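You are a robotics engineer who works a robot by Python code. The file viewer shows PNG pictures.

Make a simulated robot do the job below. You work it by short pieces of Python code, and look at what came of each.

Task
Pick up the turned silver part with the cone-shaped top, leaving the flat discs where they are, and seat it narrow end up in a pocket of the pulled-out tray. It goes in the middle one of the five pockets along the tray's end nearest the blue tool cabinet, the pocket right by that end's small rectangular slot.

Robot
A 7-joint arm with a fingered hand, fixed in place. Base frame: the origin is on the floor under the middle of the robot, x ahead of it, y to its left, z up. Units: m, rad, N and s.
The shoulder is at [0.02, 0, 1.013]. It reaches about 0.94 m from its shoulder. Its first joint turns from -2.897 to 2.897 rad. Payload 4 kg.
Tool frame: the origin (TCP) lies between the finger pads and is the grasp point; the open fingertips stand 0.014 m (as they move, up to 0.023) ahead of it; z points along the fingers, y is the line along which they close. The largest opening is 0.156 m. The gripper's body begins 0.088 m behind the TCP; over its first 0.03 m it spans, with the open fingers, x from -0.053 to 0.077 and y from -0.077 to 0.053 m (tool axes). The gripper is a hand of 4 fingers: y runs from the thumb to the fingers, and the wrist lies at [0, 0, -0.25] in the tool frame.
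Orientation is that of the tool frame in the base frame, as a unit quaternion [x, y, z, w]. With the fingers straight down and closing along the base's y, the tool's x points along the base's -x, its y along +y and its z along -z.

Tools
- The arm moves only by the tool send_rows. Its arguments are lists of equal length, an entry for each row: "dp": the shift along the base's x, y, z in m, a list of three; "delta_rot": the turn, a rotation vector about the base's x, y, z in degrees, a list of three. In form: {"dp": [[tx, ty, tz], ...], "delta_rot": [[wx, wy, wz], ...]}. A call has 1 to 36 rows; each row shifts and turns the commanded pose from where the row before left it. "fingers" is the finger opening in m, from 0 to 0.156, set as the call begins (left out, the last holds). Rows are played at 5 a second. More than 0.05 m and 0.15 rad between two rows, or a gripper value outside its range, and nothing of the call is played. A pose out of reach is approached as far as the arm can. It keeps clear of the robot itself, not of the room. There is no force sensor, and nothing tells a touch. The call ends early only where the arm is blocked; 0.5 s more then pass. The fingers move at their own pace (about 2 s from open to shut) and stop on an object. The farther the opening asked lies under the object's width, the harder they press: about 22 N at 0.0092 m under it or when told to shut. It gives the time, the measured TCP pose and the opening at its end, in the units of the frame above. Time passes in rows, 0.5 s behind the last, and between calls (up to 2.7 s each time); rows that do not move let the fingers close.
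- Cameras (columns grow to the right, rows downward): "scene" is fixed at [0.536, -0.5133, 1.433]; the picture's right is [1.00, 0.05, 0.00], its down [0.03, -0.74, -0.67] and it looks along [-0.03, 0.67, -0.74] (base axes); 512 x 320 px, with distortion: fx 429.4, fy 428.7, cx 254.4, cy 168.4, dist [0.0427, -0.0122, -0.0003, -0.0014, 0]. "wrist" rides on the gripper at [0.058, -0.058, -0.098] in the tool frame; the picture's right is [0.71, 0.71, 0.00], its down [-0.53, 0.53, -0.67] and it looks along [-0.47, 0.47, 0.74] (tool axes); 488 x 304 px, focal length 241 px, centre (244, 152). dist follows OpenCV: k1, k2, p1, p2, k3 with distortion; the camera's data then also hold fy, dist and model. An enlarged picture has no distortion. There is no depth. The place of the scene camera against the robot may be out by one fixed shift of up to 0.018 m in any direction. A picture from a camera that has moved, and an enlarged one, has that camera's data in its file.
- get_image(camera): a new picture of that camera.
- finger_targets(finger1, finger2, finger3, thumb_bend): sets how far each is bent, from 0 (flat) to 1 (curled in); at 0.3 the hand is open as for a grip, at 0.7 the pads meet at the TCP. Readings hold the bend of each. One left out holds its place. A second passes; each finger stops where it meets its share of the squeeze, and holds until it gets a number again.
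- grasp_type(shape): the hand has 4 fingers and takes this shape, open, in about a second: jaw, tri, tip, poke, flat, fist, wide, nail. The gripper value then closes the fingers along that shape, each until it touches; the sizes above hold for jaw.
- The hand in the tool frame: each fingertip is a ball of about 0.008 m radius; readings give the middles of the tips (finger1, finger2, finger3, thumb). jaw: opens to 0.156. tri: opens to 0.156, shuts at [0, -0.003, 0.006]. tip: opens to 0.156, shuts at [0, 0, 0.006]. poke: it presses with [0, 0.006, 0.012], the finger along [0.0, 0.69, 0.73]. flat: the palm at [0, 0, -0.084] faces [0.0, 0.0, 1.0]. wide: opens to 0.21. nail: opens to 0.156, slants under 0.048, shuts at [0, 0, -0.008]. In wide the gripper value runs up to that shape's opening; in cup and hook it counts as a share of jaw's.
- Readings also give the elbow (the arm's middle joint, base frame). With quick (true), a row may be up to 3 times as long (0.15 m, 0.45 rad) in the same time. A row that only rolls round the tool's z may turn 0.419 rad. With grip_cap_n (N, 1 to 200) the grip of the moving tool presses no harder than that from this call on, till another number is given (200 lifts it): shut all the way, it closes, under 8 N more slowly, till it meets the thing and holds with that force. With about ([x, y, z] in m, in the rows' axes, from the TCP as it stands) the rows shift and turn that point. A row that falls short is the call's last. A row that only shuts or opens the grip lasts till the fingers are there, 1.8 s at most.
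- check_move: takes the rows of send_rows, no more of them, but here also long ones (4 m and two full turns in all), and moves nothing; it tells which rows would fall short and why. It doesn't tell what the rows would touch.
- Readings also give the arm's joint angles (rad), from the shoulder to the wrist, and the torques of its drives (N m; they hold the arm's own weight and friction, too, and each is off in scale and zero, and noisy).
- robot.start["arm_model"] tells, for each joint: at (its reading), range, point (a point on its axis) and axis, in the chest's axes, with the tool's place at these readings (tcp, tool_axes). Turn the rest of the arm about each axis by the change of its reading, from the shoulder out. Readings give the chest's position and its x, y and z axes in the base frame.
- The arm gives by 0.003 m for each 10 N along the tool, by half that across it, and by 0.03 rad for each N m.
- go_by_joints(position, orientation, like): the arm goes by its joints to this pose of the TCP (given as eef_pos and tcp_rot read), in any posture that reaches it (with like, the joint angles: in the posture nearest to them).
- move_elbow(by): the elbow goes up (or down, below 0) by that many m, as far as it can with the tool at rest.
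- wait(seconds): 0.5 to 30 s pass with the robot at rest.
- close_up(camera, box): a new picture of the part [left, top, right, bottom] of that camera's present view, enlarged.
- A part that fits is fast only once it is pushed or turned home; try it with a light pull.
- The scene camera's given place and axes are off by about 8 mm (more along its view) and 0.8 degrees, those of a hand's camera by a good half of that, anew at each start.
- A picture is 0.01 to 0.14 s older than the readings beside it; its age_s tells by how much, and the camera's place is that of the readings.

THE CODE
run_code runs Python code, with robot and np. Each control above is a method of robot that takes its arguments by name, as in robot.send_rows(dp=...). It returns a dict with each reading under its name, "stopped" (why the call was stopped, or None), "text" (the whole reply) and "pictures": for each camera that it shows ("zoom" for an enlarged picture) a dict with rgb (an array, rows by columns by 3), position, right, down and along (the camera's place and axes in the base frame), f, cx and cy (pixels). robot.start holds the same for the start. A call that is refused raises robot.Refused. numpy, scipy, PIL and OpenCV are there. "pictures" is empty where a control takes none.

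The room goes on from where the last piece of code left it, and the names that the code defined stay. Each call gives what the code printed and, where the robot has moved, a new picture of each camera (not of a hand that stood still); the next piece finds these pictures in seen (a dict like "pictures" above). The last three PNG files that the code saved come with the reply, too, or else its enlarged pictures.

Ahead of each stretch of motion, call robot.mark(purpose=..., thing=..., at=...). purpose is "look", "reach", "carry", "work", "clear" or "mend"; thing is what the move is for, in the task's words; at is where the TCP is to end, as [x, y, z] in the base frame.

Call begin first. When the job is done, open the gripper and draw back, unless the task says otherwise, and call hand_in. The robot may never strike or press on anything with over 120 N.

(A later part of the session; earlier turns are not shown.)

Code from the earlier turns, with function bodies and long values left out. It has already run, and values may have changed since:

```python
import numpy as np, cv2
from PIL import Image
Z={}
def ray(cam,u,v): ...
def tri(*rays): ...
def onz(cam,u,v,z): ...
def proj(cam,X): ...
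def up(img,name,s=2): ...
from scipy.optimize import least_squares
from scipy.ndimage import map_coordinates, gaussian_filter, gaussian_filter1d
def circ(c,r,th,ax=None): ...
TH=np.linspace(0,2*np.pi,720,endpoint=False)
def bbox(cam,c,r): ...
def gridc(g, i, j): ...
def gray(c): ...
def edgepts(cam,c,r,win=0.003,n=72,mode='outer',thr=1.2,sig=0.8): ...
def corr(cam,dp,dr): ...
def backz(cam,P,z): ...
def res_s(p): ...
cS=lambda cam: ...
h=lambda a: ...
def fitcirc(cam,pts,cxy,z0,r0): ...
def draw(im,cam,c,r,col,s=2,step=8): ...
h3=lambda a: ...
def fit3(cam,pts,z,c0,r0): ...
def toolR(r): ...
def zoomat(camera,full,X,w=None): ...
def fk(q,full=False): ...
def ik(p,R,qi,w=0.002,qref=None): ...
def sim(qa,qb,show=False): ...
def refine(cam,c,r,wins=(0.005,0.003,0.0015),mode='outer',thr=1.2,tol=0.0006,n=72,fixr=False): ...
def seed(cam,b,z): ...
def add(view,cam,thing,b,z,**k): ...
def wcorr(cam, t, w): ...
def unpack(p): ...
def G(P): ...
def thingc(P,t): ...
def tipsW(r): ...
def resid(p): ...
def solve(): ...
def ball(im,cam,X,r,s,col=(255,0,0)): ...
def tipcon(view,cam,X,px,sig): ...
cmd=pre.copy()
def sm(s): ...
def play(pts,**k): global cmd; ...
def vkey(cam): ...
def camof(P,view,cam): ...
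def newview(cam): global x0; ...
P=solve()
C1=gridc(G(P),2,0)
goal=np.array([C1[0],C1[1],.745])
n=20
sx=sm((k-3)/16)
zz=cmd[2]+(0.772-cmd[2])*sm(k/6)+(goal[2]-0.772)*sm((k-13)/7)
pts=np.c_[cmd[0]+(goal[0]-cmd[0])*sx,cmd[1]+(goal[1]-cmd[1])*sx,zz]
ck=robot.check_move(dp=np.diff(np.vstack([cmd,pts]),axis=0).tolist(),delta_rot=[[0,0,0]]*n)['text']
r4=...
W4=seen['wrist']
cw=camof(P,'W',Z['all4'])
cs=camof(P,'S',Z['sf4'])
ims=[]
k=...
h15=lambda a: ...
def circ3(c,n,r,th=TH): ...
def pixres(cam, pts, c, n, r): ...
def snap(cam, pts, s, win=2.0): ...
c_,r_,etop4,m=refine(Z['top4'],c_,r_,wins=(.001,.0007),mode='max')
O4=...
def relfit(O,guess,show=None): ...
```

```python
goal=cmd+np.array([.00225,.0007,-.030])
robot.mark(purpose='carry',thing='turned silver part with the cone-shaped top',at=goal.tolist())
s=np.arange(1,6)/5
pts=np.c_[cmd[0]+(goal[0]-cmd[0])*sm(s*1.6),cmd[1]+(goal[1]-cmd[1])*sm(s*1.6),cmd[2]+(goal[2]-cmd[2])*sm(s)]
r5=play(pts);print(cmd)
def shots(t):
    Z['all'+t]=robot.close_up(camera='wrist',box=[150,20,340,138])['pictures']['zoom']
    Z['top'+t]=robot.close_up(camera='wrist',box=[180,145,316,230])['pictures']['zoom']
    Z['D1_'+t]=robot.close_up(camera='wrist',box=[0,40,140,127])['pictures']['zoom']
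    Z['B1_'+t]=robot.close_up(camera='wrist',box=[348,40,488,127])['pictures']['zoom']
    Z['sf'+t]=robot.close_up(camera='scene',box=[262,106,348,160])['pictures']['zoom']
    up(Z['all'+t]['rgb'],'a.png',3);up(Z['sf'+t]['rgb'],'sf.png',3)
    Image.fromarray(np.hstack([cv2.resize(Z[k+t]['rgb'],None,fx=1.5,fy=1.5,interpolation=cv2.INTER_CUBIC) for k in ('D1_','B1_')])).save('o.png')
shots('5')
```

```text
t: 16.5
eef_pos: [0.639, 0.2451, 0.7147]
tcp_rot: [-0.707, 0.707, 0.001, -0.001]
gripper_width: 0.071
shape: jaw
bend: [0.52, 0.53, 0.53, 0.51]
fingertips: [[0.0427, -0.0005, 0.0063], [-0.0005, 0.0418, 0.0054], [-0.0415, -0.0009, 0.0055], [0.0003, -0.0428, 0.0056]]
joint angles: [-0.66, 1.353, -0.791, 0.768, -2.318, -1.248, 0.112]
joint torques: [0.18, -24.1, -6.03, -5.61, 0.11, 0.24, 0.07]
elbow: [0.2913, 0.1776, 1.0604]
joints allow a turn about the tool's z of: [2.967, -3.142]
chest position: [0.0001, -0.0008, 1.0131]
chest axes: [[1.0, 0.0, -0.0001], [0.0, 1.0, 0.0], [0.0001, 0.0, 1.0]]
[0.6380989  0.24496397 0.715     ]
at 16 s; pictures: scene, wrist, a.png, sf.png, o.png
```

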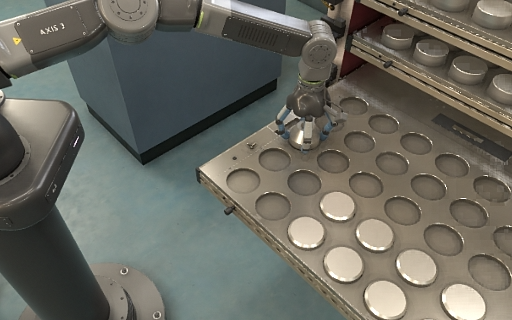

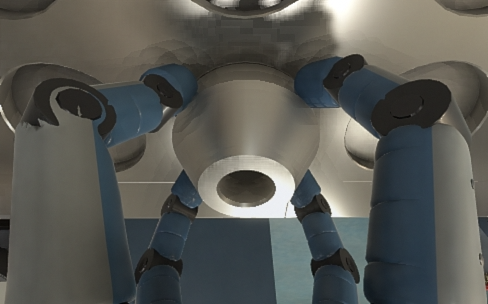

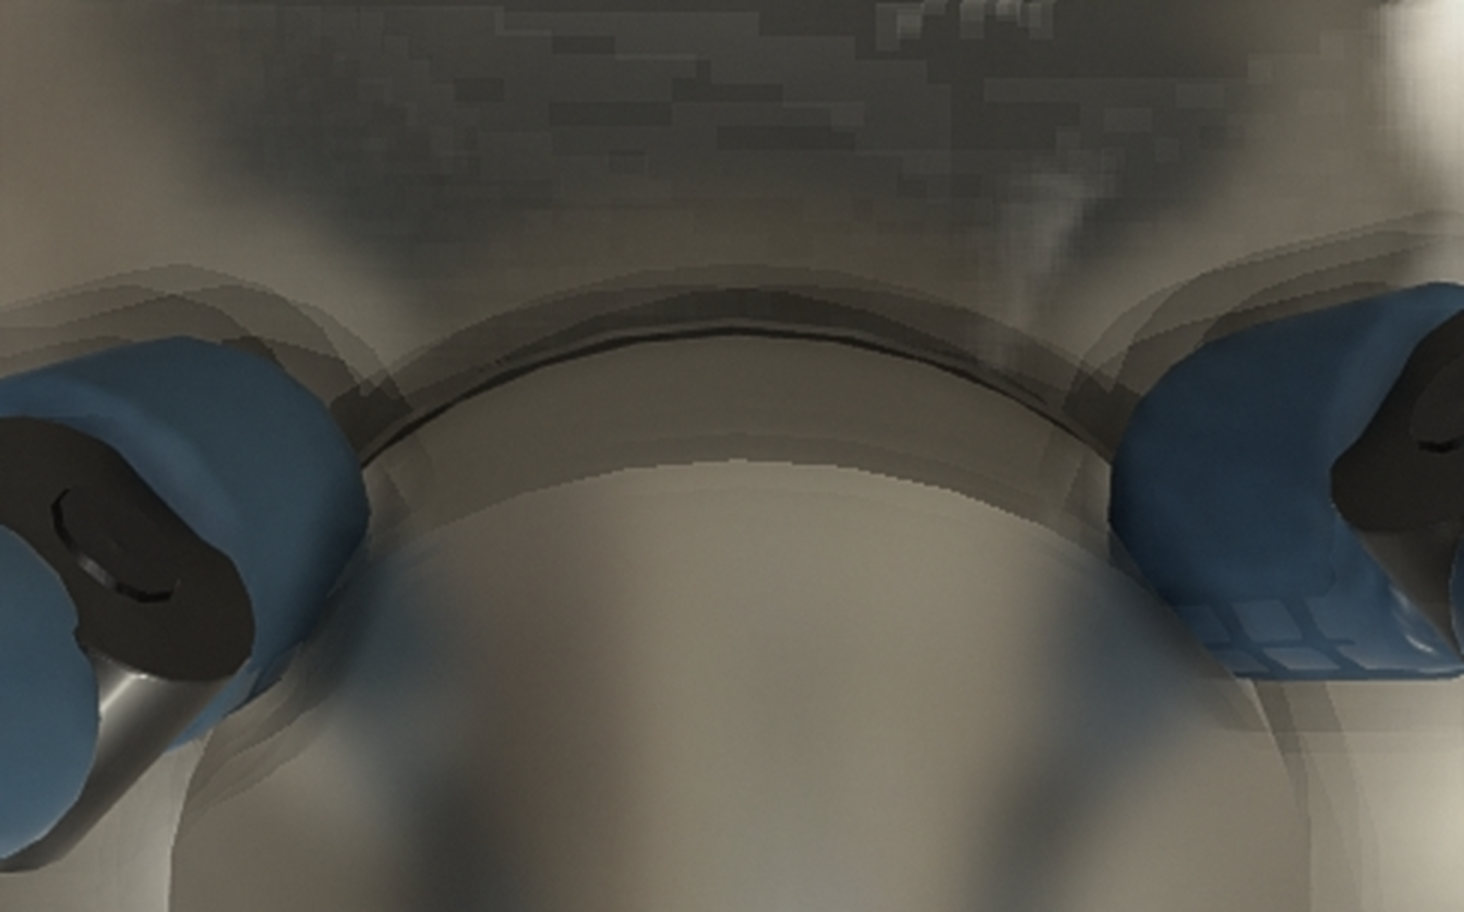

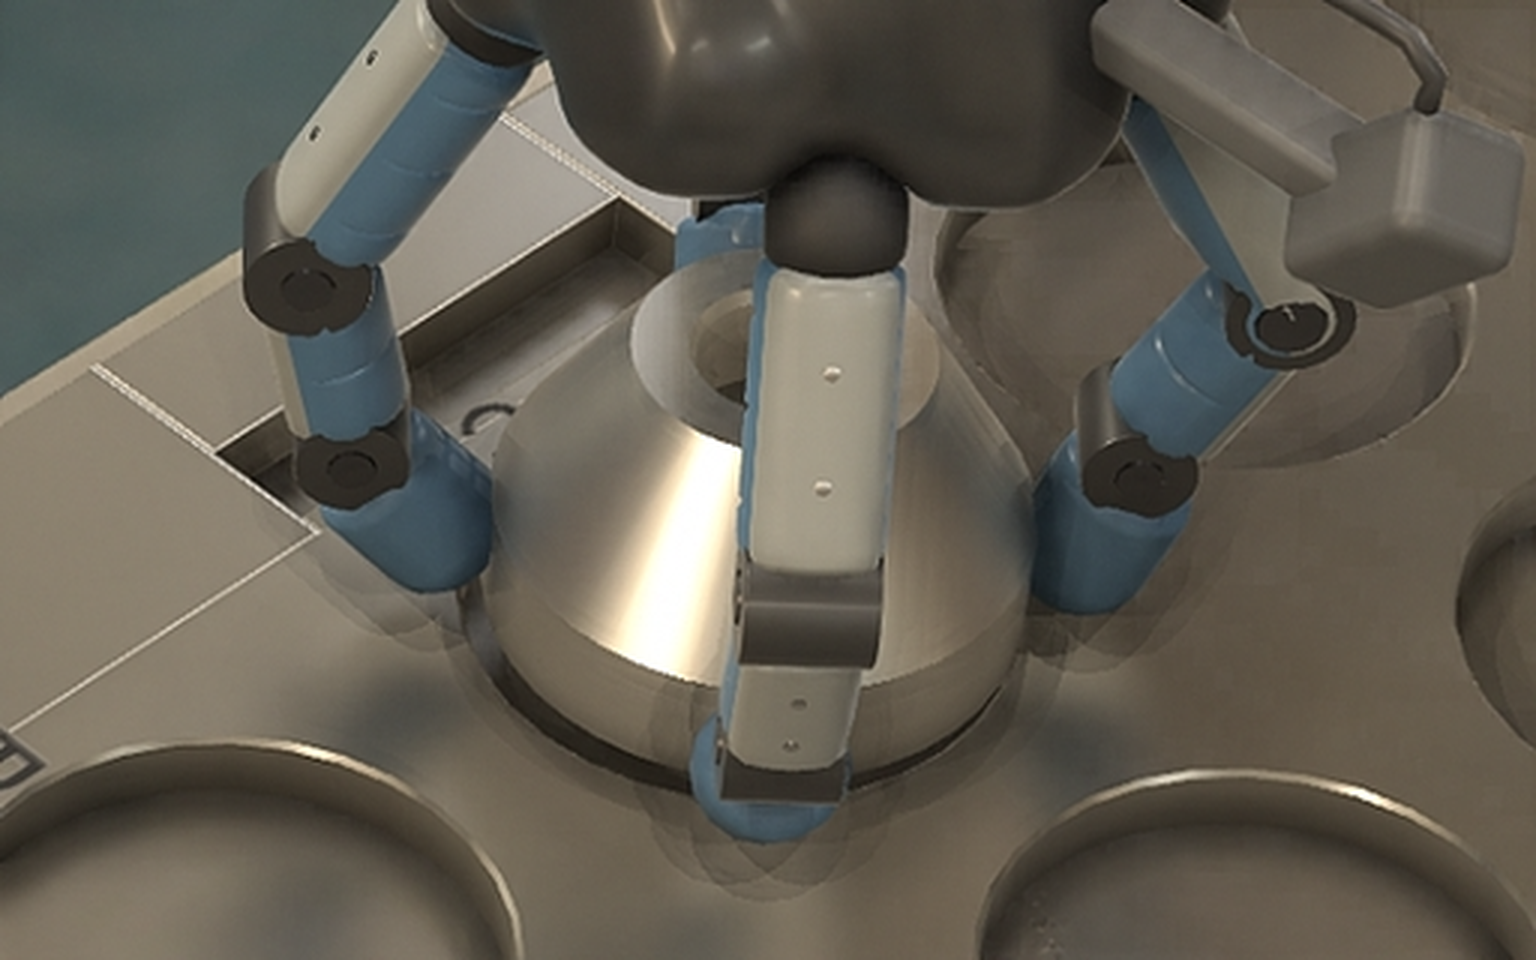

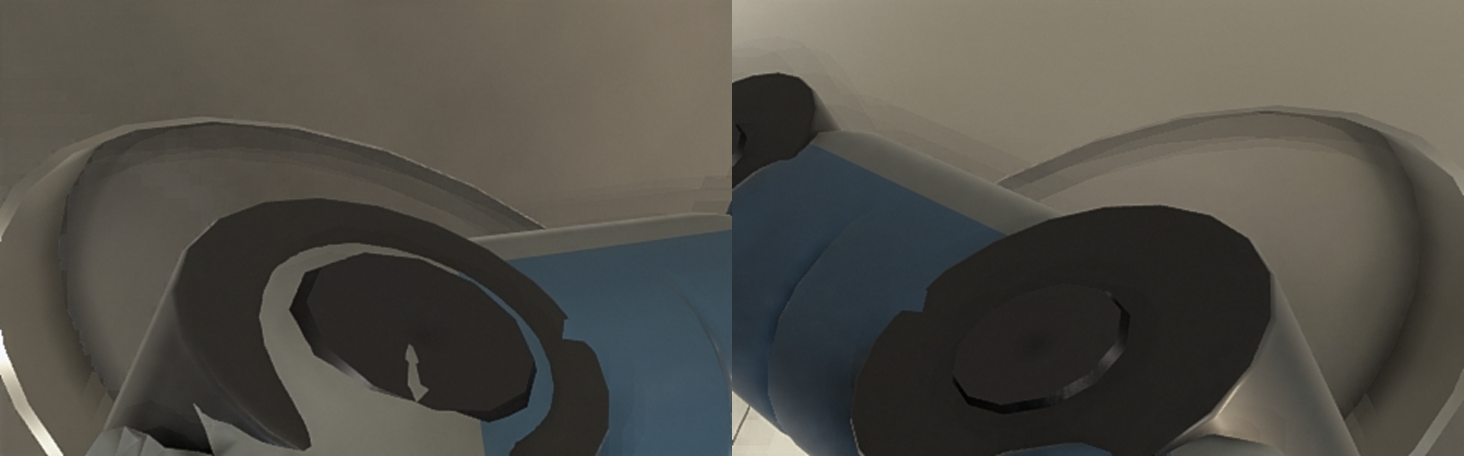

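```python
c_,r_=seed(Z['top5'],h15([837-732-8,1355-732-8,517-456-3,846-456-3]),.744);c_,r_,etop5,m=refine(Z['top5'],c_,r_,wins=(.0012,.0007),mode='max');print(c_,r_,len(etop5),m)
O5=[('W',Z['top5'],'top',etop5),
('W',Z['all5'],'sh',snap(Z['all5'],[(742,460),(620,470),(500,504),(430,538),(870,471),(990,504),(1060,538),(200,745),(172,860),(1280,745),(1308,860)],3)),
('W',Z['all5'],'bot',snap(Z['all5'],[(740,335),(640,343),(540,371),(450,410),(400,442),(840,343),(940,368),(1020,403)],3,1.2)),
('W',Z['all5'],(2,0),snap(Z['all5'],[(738,319),(620,331),(520,360),(420,406),(860,331),(950,357),(1040,398)],3,1.2)),
('W',Z['D1_5'],(3,0),snap(Z['D1_5'],[(205,117),(130,125),(60,153),(15,190),(300,129),(400,156),(480,191),(530,220),(15,395),(40,445)],1.5,1.2)),
('W',Z['B1_5'],(1,0),snap(Z['B1_5'],[(1275-732,106),(1190-732,114),(1100-732,139),(1030-732,167),(1350-732,113),(1410-732,133),(1452-732,165)],1.5,1.2)),
('S',Z['sf5'],'top',snap(Z['sf5'],[(631,340),(650,295),(700,261),(650,393),(700,429),(735,442),(938,362),(925,398),(925,316)],3)),
('S',Z['sf5'],'sh',snap(Z['sf5'],[(560,620),(610,654),(660,674),(710,684),(900,676),(950,655),(1000,610)],3)),
('S',Z['sf5'],'bot',snap(Z['sf5'],[(500,652),(540,701),(590,737),(640,758),(680,769),(870,769),(920,752),(970,718)],3))]
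p5=relfit(O5,[.637,.244,.699],[('a.png','W',Z['all5']),('sf.png','S',Z['sf5'])])
print('wrist only');_=relfit([o for o in O5 if o[0]=='W'],[.637,.244,.699])
print('scene only');_=relfit([o for o in O5 if o[0]=='S'],[.637,.244,.699])
```

```text
[0.63615555 0.24630242 0.744     ] 0.02196155550859135 60 6.920621403959382e-05
cost 26.9 n 138
bottom - pocket rim centre mm [ 1.5  -1.61  4.18] sd [0.12 0.16 0.25] tilt deg [ 0.21 -0.01] [0.17 0.19]
wall 0.017 cone 0.0276 rb 0.0378 cam shift mm [-2.23 -2.9  -0.86] rot deg [ 0.12  0.13 -0.02]
wrist only
cost 18.8 n 114
bottom - pocket rim centre mm [ 1.21 -1.45  3.49] sd [0.18 0.18 0.72] tilt deg [ 0.2  -0.05] [0.32 0.28]
wall 0.0172 cone 0.0279 rb 0.0378 cam shift mm [-2.68 -2.75 -0.67] rot deg [ 0.01 -0.06 -0.04]
scene only
cost 4.3 n 35
bottom - pocket rim centre mm [ 1.99  2.31 -0.05] sd [0.35 2.42 2.31] tilt deg [0.24 0.19] [0.25 0.47]
wall 0.0172 cone 0.0278 rb 0.0377 cam shift mm [0. 0. 0.] rot deg [0. 0. 0.]
at 16 s; pictures: a.png, sf.png
```

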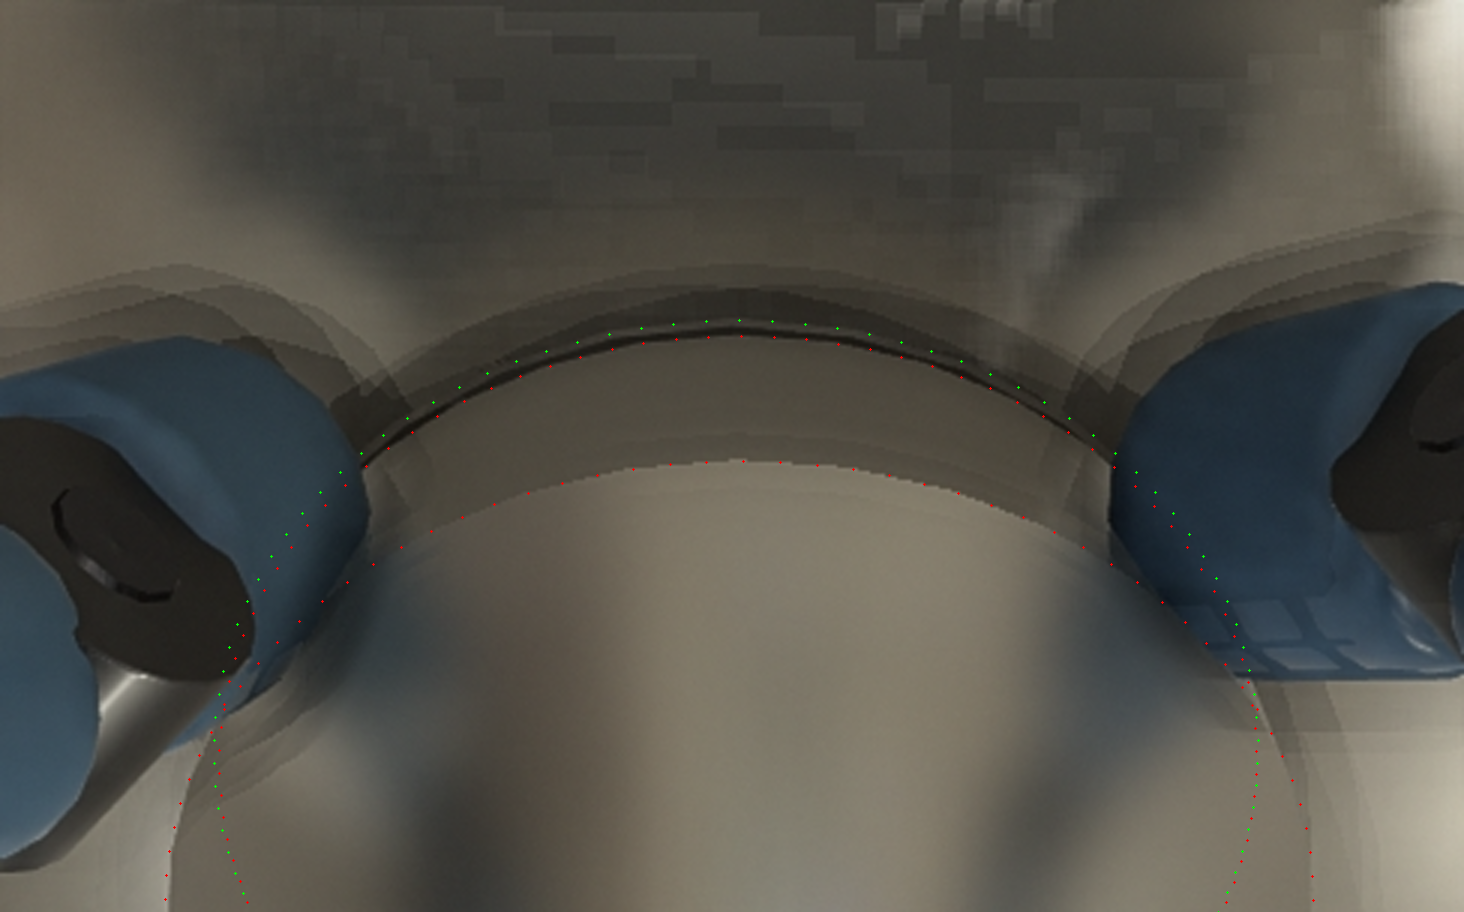

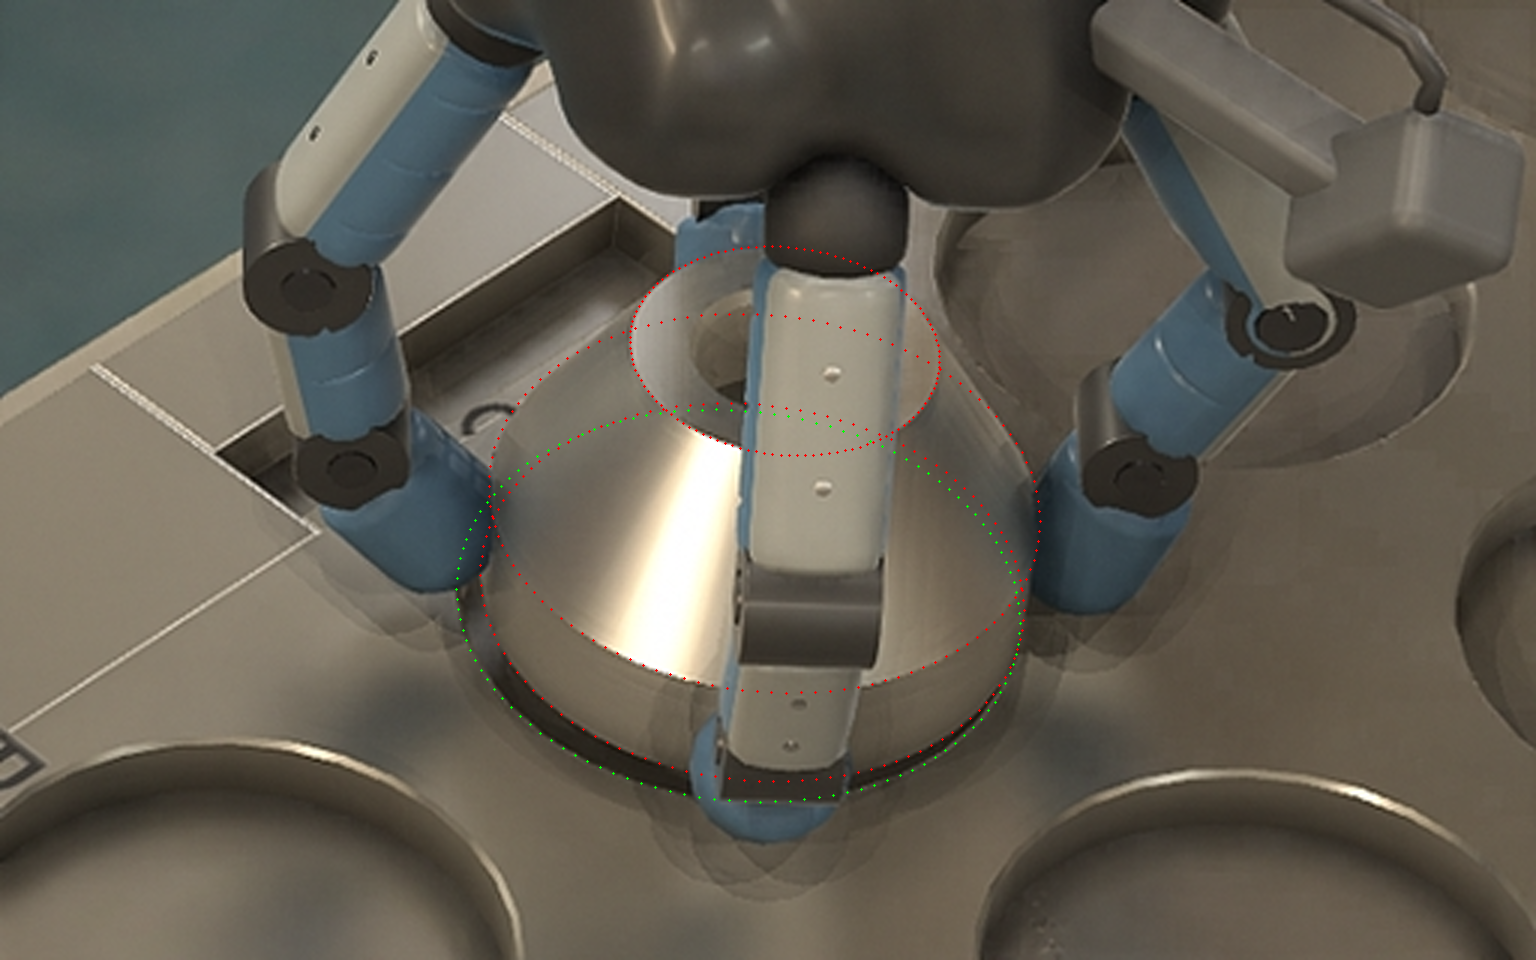

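```python
goal=cmd+np.array([-.0015,.0013,-.0058])
robot.mark(purpose='carry',thing='turned silver part with the cone-shaped top',at=goal.tolist())
d=goal-cmd
pts=[cmd+d*np.array([a,a,b]) for a,b in ((.6,.05),(1,.2),(1,.45),(1,.75),(1,1))]
r6=play(pts);print(cmd)
shots('6')
```

```text
t: 18.5
eef_pos: [0.6364, 0.2464, 0.7094]
tcp_rot: [-0.707, 0.707, 0.0, -0.001]
gripper_width: 0.0709
shape: jaw
bend: [0.52, 0.53, 0.53, 0.51]
fingertips: [[0.0427, -0.0005, 0.0063], [-0.0005, 0.0418, 0.0054], [-0.0415, -0.0009, 0.0055], [-0.0001, -0.0439, 0.0057]]
joint angles: [-0.668, 1.358, -0.791, 0.775, -2.316, -1.237, 0.113]
joint torques: [-0.42, -20.76, -4.85, -4.03, 0.23, 0.01, 0.08]
elbow: [0.2942, 0.181, 1.0564]
joints allow a turn about the tool's z of: [2.967, -3.142]
chest position: [0.0, -0.0008, 1.0131]
chest axes: [[1.0, 0.0, 0.0], [0.0, 1.0, 0.0], [0.0, 0.0, 1.0]]
[0.6365989  0.24626397 0.7092    ]
at 19 s; pictures: scene, wrist, a.png, sf.png, o.png
```

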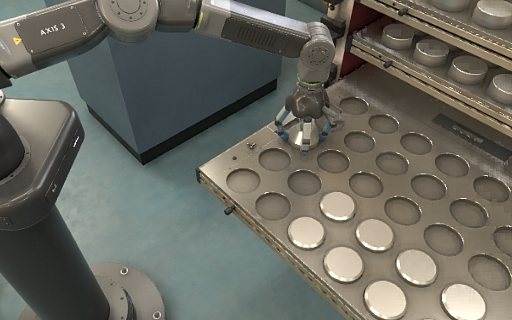

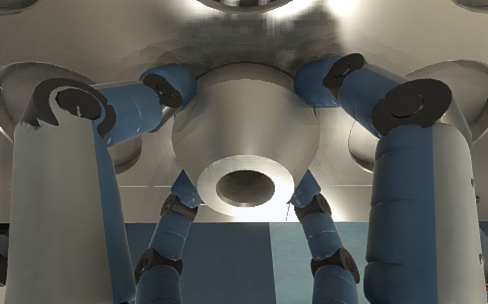

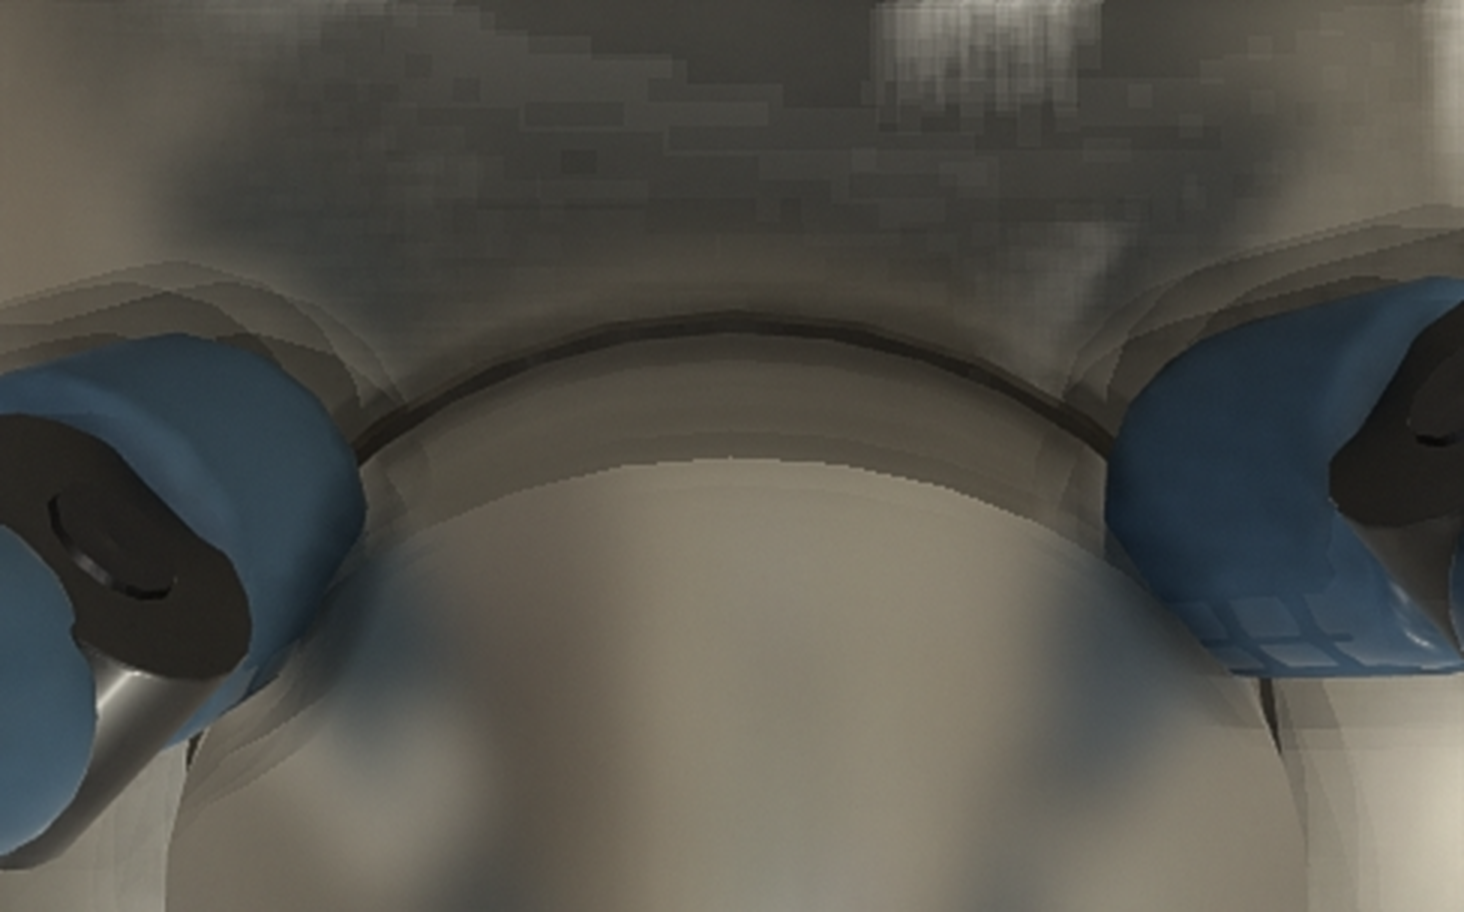

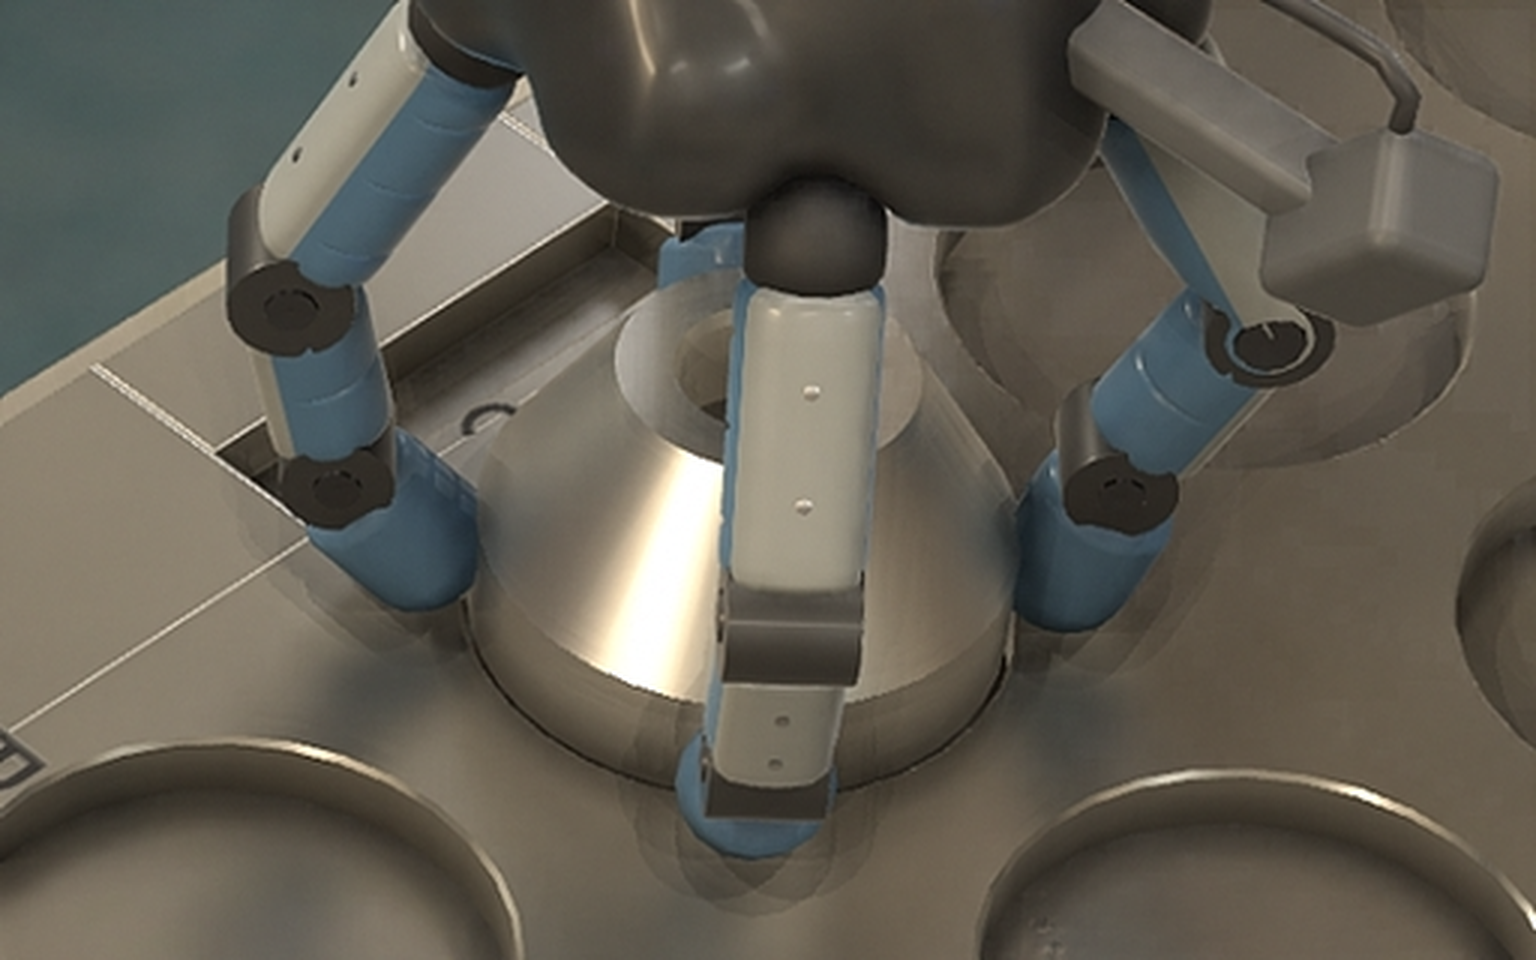

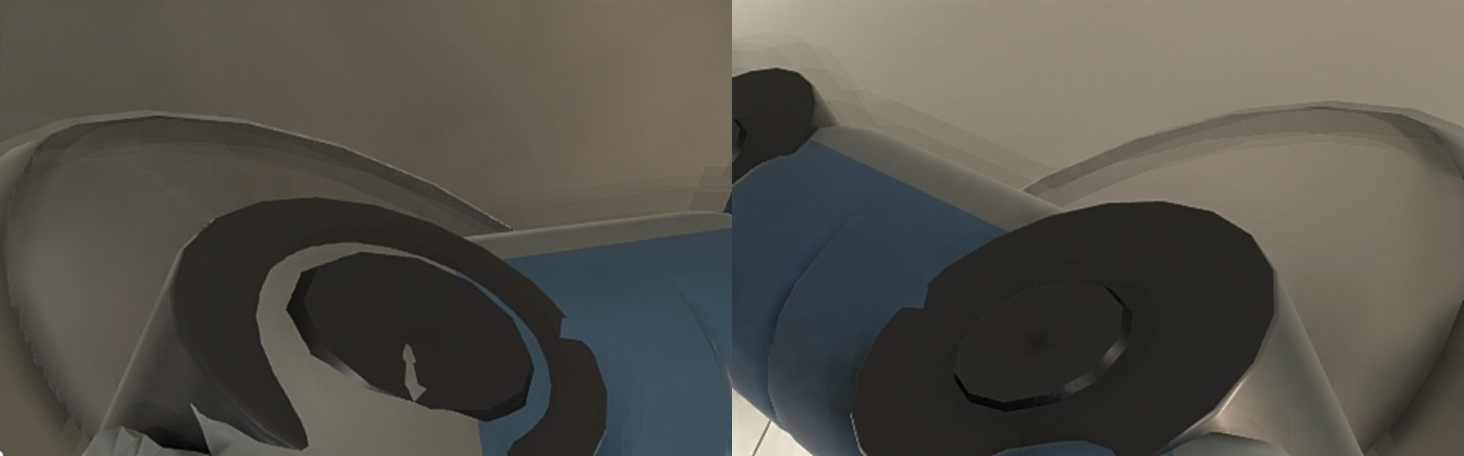

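```python
c_,r_=seed(Z['top6'],h15([837-732-12,1355-732-12,517-456-4,846-456-4]),.739);c_,r_,etop6,m=refine(Z['top6'],c_,r_,wins=(.0012,.0007),mode='max');print(c_,r_,len(etop6),m)
O6=[('W',Z['top6'],'top',etop6),
('W',Z['all6'],'sh',snap(Z['all6'],[(735,457),(620,466),(500,499),(430,532),(870,469),(990,503),(1060,537),(195,745),(168,860),(1280,755),(1304,860)],3)),
('W',Z['all6'],(2,0),snap(Z['all6'],[(732,310),(610,322),(510,351),(410,402),(860,322),(950,348),(1040,391)],3,1.2)),
('W',Z['D1_6'],(3,0),snap(Z['D1_6'],[(155,110),(80,118),(15,146),(250,121),(350,149),(440,185),(500,220)],1.5,1.2)),
('W',Z['B1_6'],(1,0),snap(Z['B1_6'],[(1325-732,100),(1240-732,109),(1150-732,133),(1060-732,169),(1410-732,108),(1455-732,123)],1.5,1.2)),
('S',Z['sf6'],'top',snap(Z['sf6'],[(615,358),(634,313),(684,279),(634,411),(684,447),(715,459),(921,380),(908,416),(908,334)],3)),
('S',Z['sf6'],'sh',snap(Z['sf6'],[(545,638),(595,672),(645,692),(695,702),(885,694),(935,673),(985,628)],3))]
p6=relfit(O6,[.636,.244,.694])
```

```text
[0.63368218 0.24784622 0.739     ] 0.02190709876706882 58 6.514392584184778e-05
cost 19.6 n 116
bottom - pocket rim centre mm [-0.16  0.07 -1.01] sd [0.17 0.19 2.01] tilt deg [0.2  0.28] [0.22 0.22]
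wall 0.017 cone 0.0276 rb 0.0378 cam shift mm [-1.52 -2.63 -1.35] rot deg [ 0.21  0.14 -0.02]
at 19 s; pictures: none, as the robot has not moved
```

```python
goal=cmd+np.array([0,0,.13])
robot.mark(purpose='clear',thing='turned silver part with the cone-shaped top',at=goal.tolist())
k=np.arange(1,13)
pts=[cmd+(goal-cmd)*sm((i-3)/9) for i in k]
ck=robot.check_move(dp=np.diff(np.vstack([cmd,pts]),axis=0).tolist(),delta_rot=[[0,0,0]]*len(pts))['text'];print(ck)
if 'every row is in reach' in ck:
    r7=play(pts,fingers=0.12)
    Z['sf7']=robot.close_up(camera='scene',box=[262,106,348,160])['pictures']['zoom']
    Z['all7']=robot.close_up(camera='wrist',box=[160,0,330,106])['pictures']['zoom']
    Z['tray7']=robot.close_up(camera='scene',box=[190,90,512,320])['pictures']['zoom']
    up(Z['sf7']['rgb'],'sf.png',3);up(Z['all7']['rgb'],'a.png',3);up(Z['tray7']['rgb'],'o.png',2)
```

```text
every row is in reach
fingertips at the last pose, as now bent (base frame): [[0.638, 0.203, 0.833], [0.596, 0.246, 0.834], [0.638, 0.288, 0.834], [0.681, 0.246, 0.833]]
t: 22.8
eef_pos: [0.6343, 0.246, 0.8385]
tcp_rot: [-0.707, 0.707, 0.0, 0.001]
gripper_width: 0.1227
shape: jaw
bend: [0.39, 0.39, 0.39, 0.38]
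fingertips: [[0.069, 0.0004, 0.0056], [-0.0002, 0.0675, 0.0063], [-0.0685, -0.0004, 0.0075], [-0.0001, -0.0672, 0.006]]
joint angles: [-0.679, 1.161, -0.817, 0.778, -2.396, -1.412, 0.134]
joint torques: [0.42, -20.73, -4.72, -5.41, 0.01, 0.12, 0.15]
elbow: [0.2767, 0.1728, 1.1167]
joints allow a turn about the tool's z of: [2.967, -3.142]
chest position: [0.0, -0.0008, 1.0131]
chest axes: [[1.0, 0.0, 0.0], [0.0, 1.0, 0.0], [0.0, 0.0, 1.0]]
at 23 s; pictures: scene, wrist, sf.png, a.png, o.png
```

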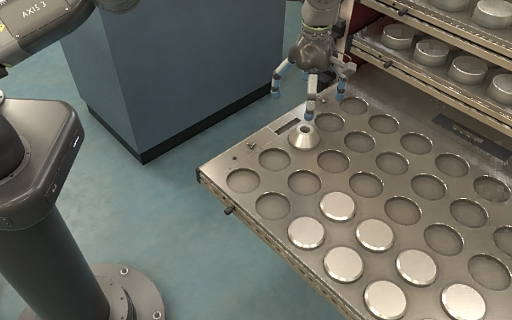

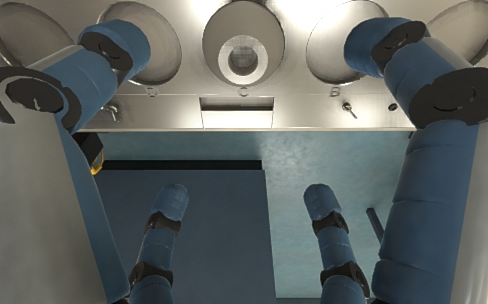

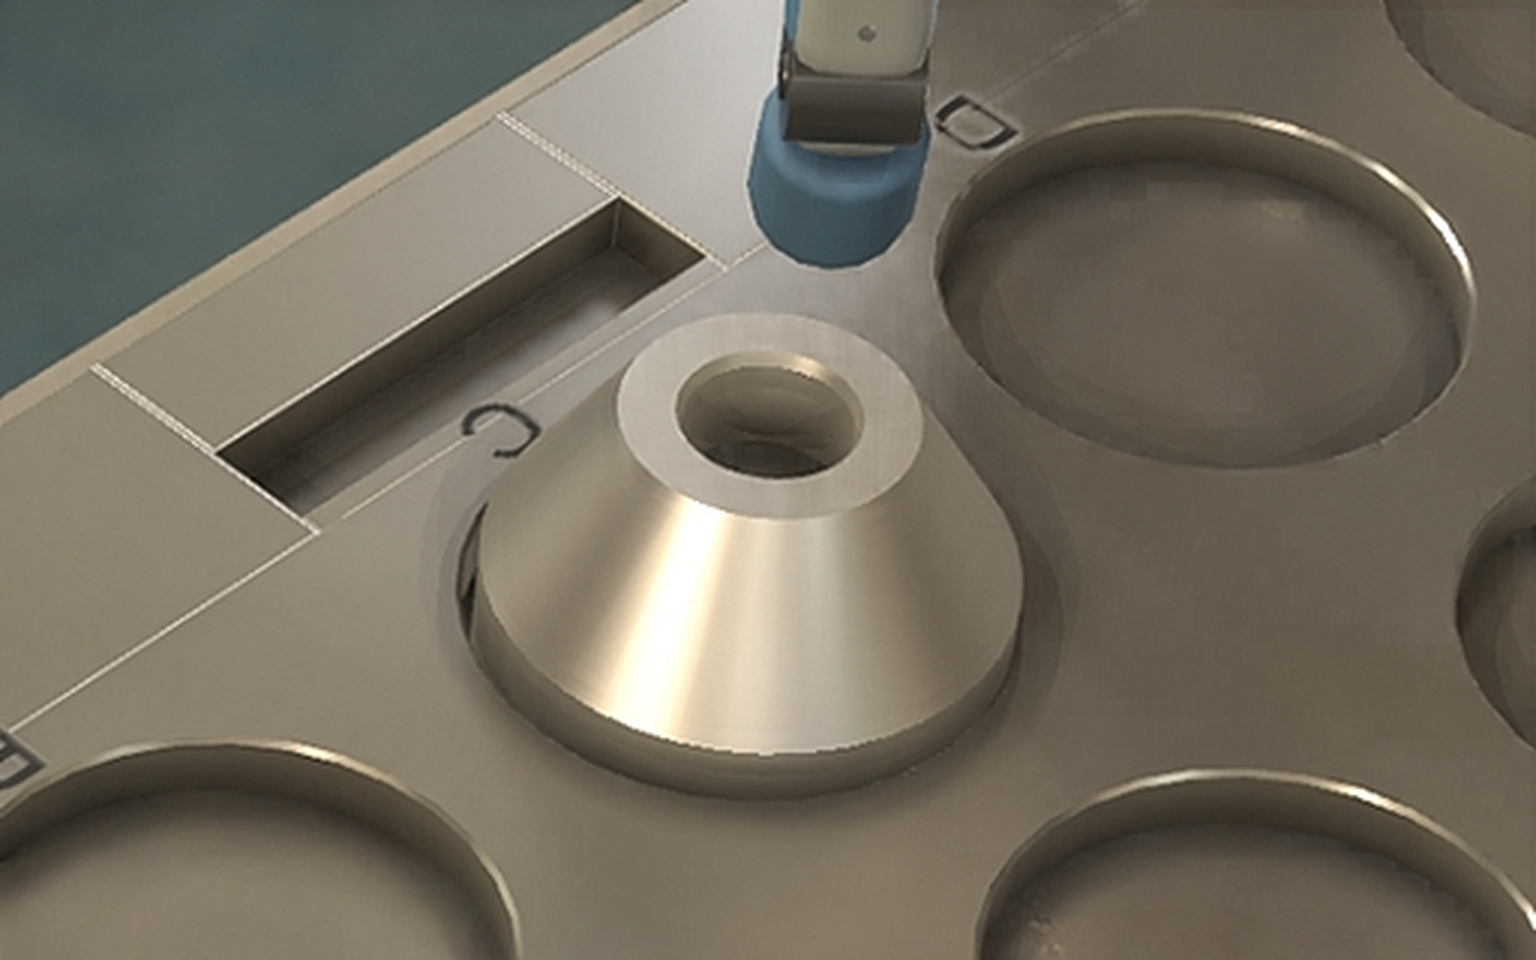

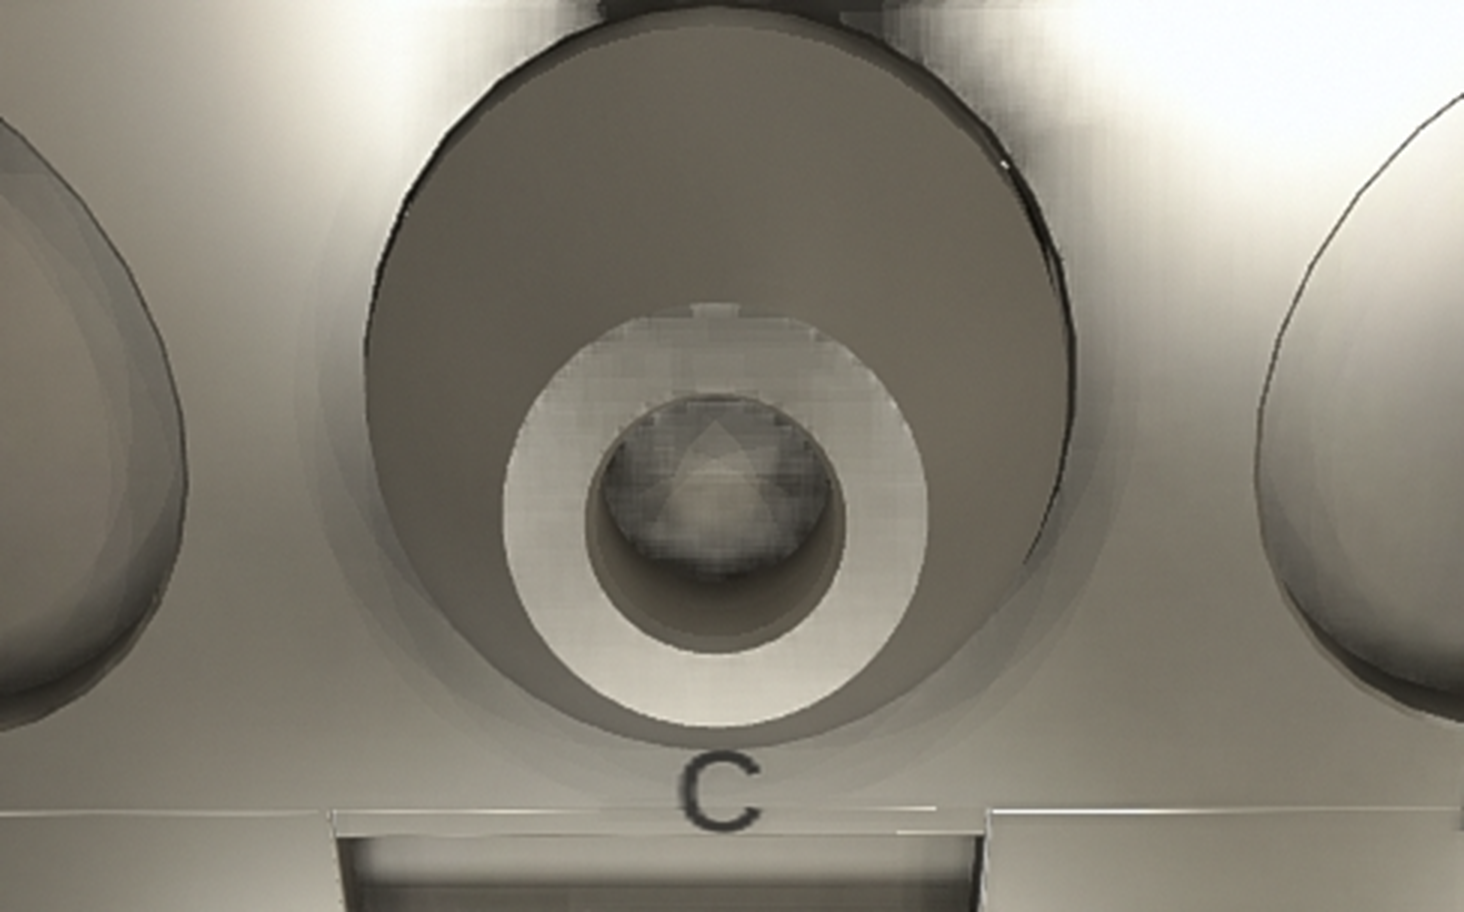

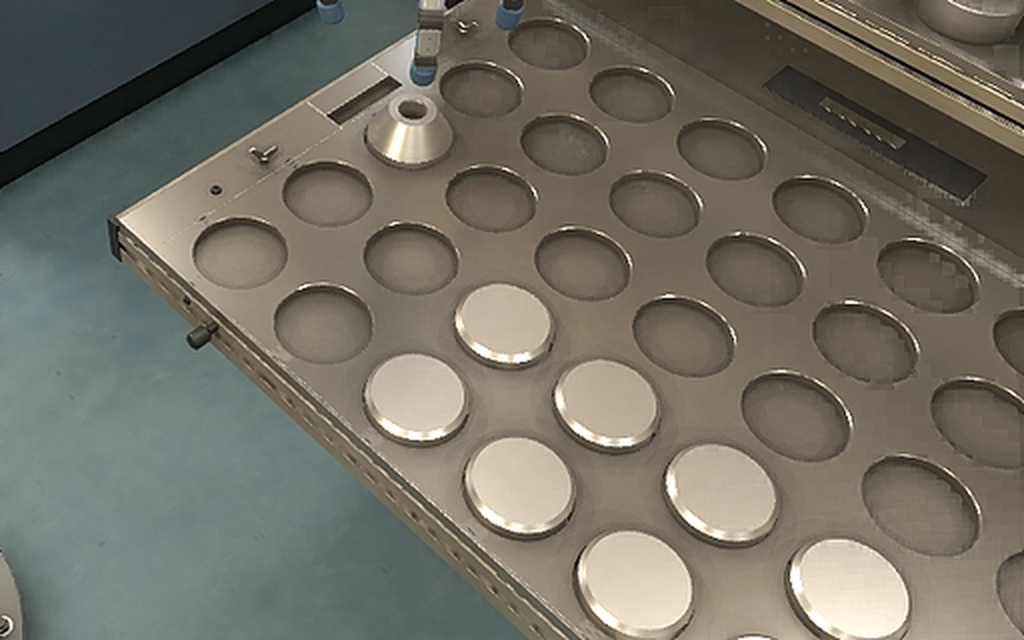

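```python
cs=camof(P,'S',Z['sf7']);C=gridc(G(P),2,0)
c_,r_=seed(cs,h3([617,923,312,520]),.731);c_,r_,et,m=refine(cs,c_,r_,wins=(.001,.0007),mode='max')
c_,r_=seed(Z['all7'],h3([502,928,303,727]),.731);c_,r_,ew,m=refine(Z['all7'],c_,r_,wins=(.001,.0007),mode='max')
O7=[('S',Z['sf7'],'top',et),('S',Z['sf7'],'sh',snap(Z['sf7'],[(478,560),(500,637),(560,698),(650,740),(770,755),(880,738),(970,690),(1022,590)],3)),
('W',Z['all7'],'top',ew),('W',Z['all7'],'sh',snap(Z['all7'],[(720,26),(600,47),(840,47),(367,400),(1067,400),(440,610),(560,712),(720,748),(880,710)],3)),
('W',Z['all7'],(2,0),snap(Z['all7'],[(600,20),(500,80),(445,135),(385,250),(920,65),(990,130),(1060,260),(1077,360)],3)),
('W',Z['all7'],(3,0),snap(Z['all7'],[(60,175),(128,268),(175,390),(187,490),(160,600)],3)),
('W',Z['all7'],(1,0),snap(Z['all7'],[(1420,128),(1360,192),(1308,270),(1268,380),(1255,480)],3))]
p7=relfit(O7,[C[0],C[1],C[2]-.009])
fl=h([(500,261),(420,273),(600,283),(660,325),(370,303)]);ct=camof(P,'S',Z['t'])
for d in (.008,.009,.010,.011): print('floor depth',d,'radius',np.hypot(*(backz(ct,fl,C[2]-d)-C)[:,:2].T).round(4))
```

```text
cost 24.4 n 186
bottom - pocket rim centre mm [ 0.78 -0.08 -9.58] sd [0.1  0.13 2.02] tilt deg [0.2  0.15] [0.17 0.2 ]
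wall 0.017 cone 0.028 rb 0.0378 cam shift mm [-0.6  -0.6   0.03] rot deg [-0.12  0.37 -0.05]
floor depth 0.008 radius [0.0366 0.0369 0.0369 0.0373 0.0367]
floor depth 0.009 radius [0.0377 0.0378 0.0378 0.038  0.0373]
floor depth 0.01 radius [0.0388 0.0387 0.0388 0.0387 0.0379]
floor depth 0.011 radius [0.0399 0.0396 0.0398 0.0394 0.0385]
at 23 s; pictures: none, as the robot has not moved
```

Request:
hand_in()

```text
Handed in.
```

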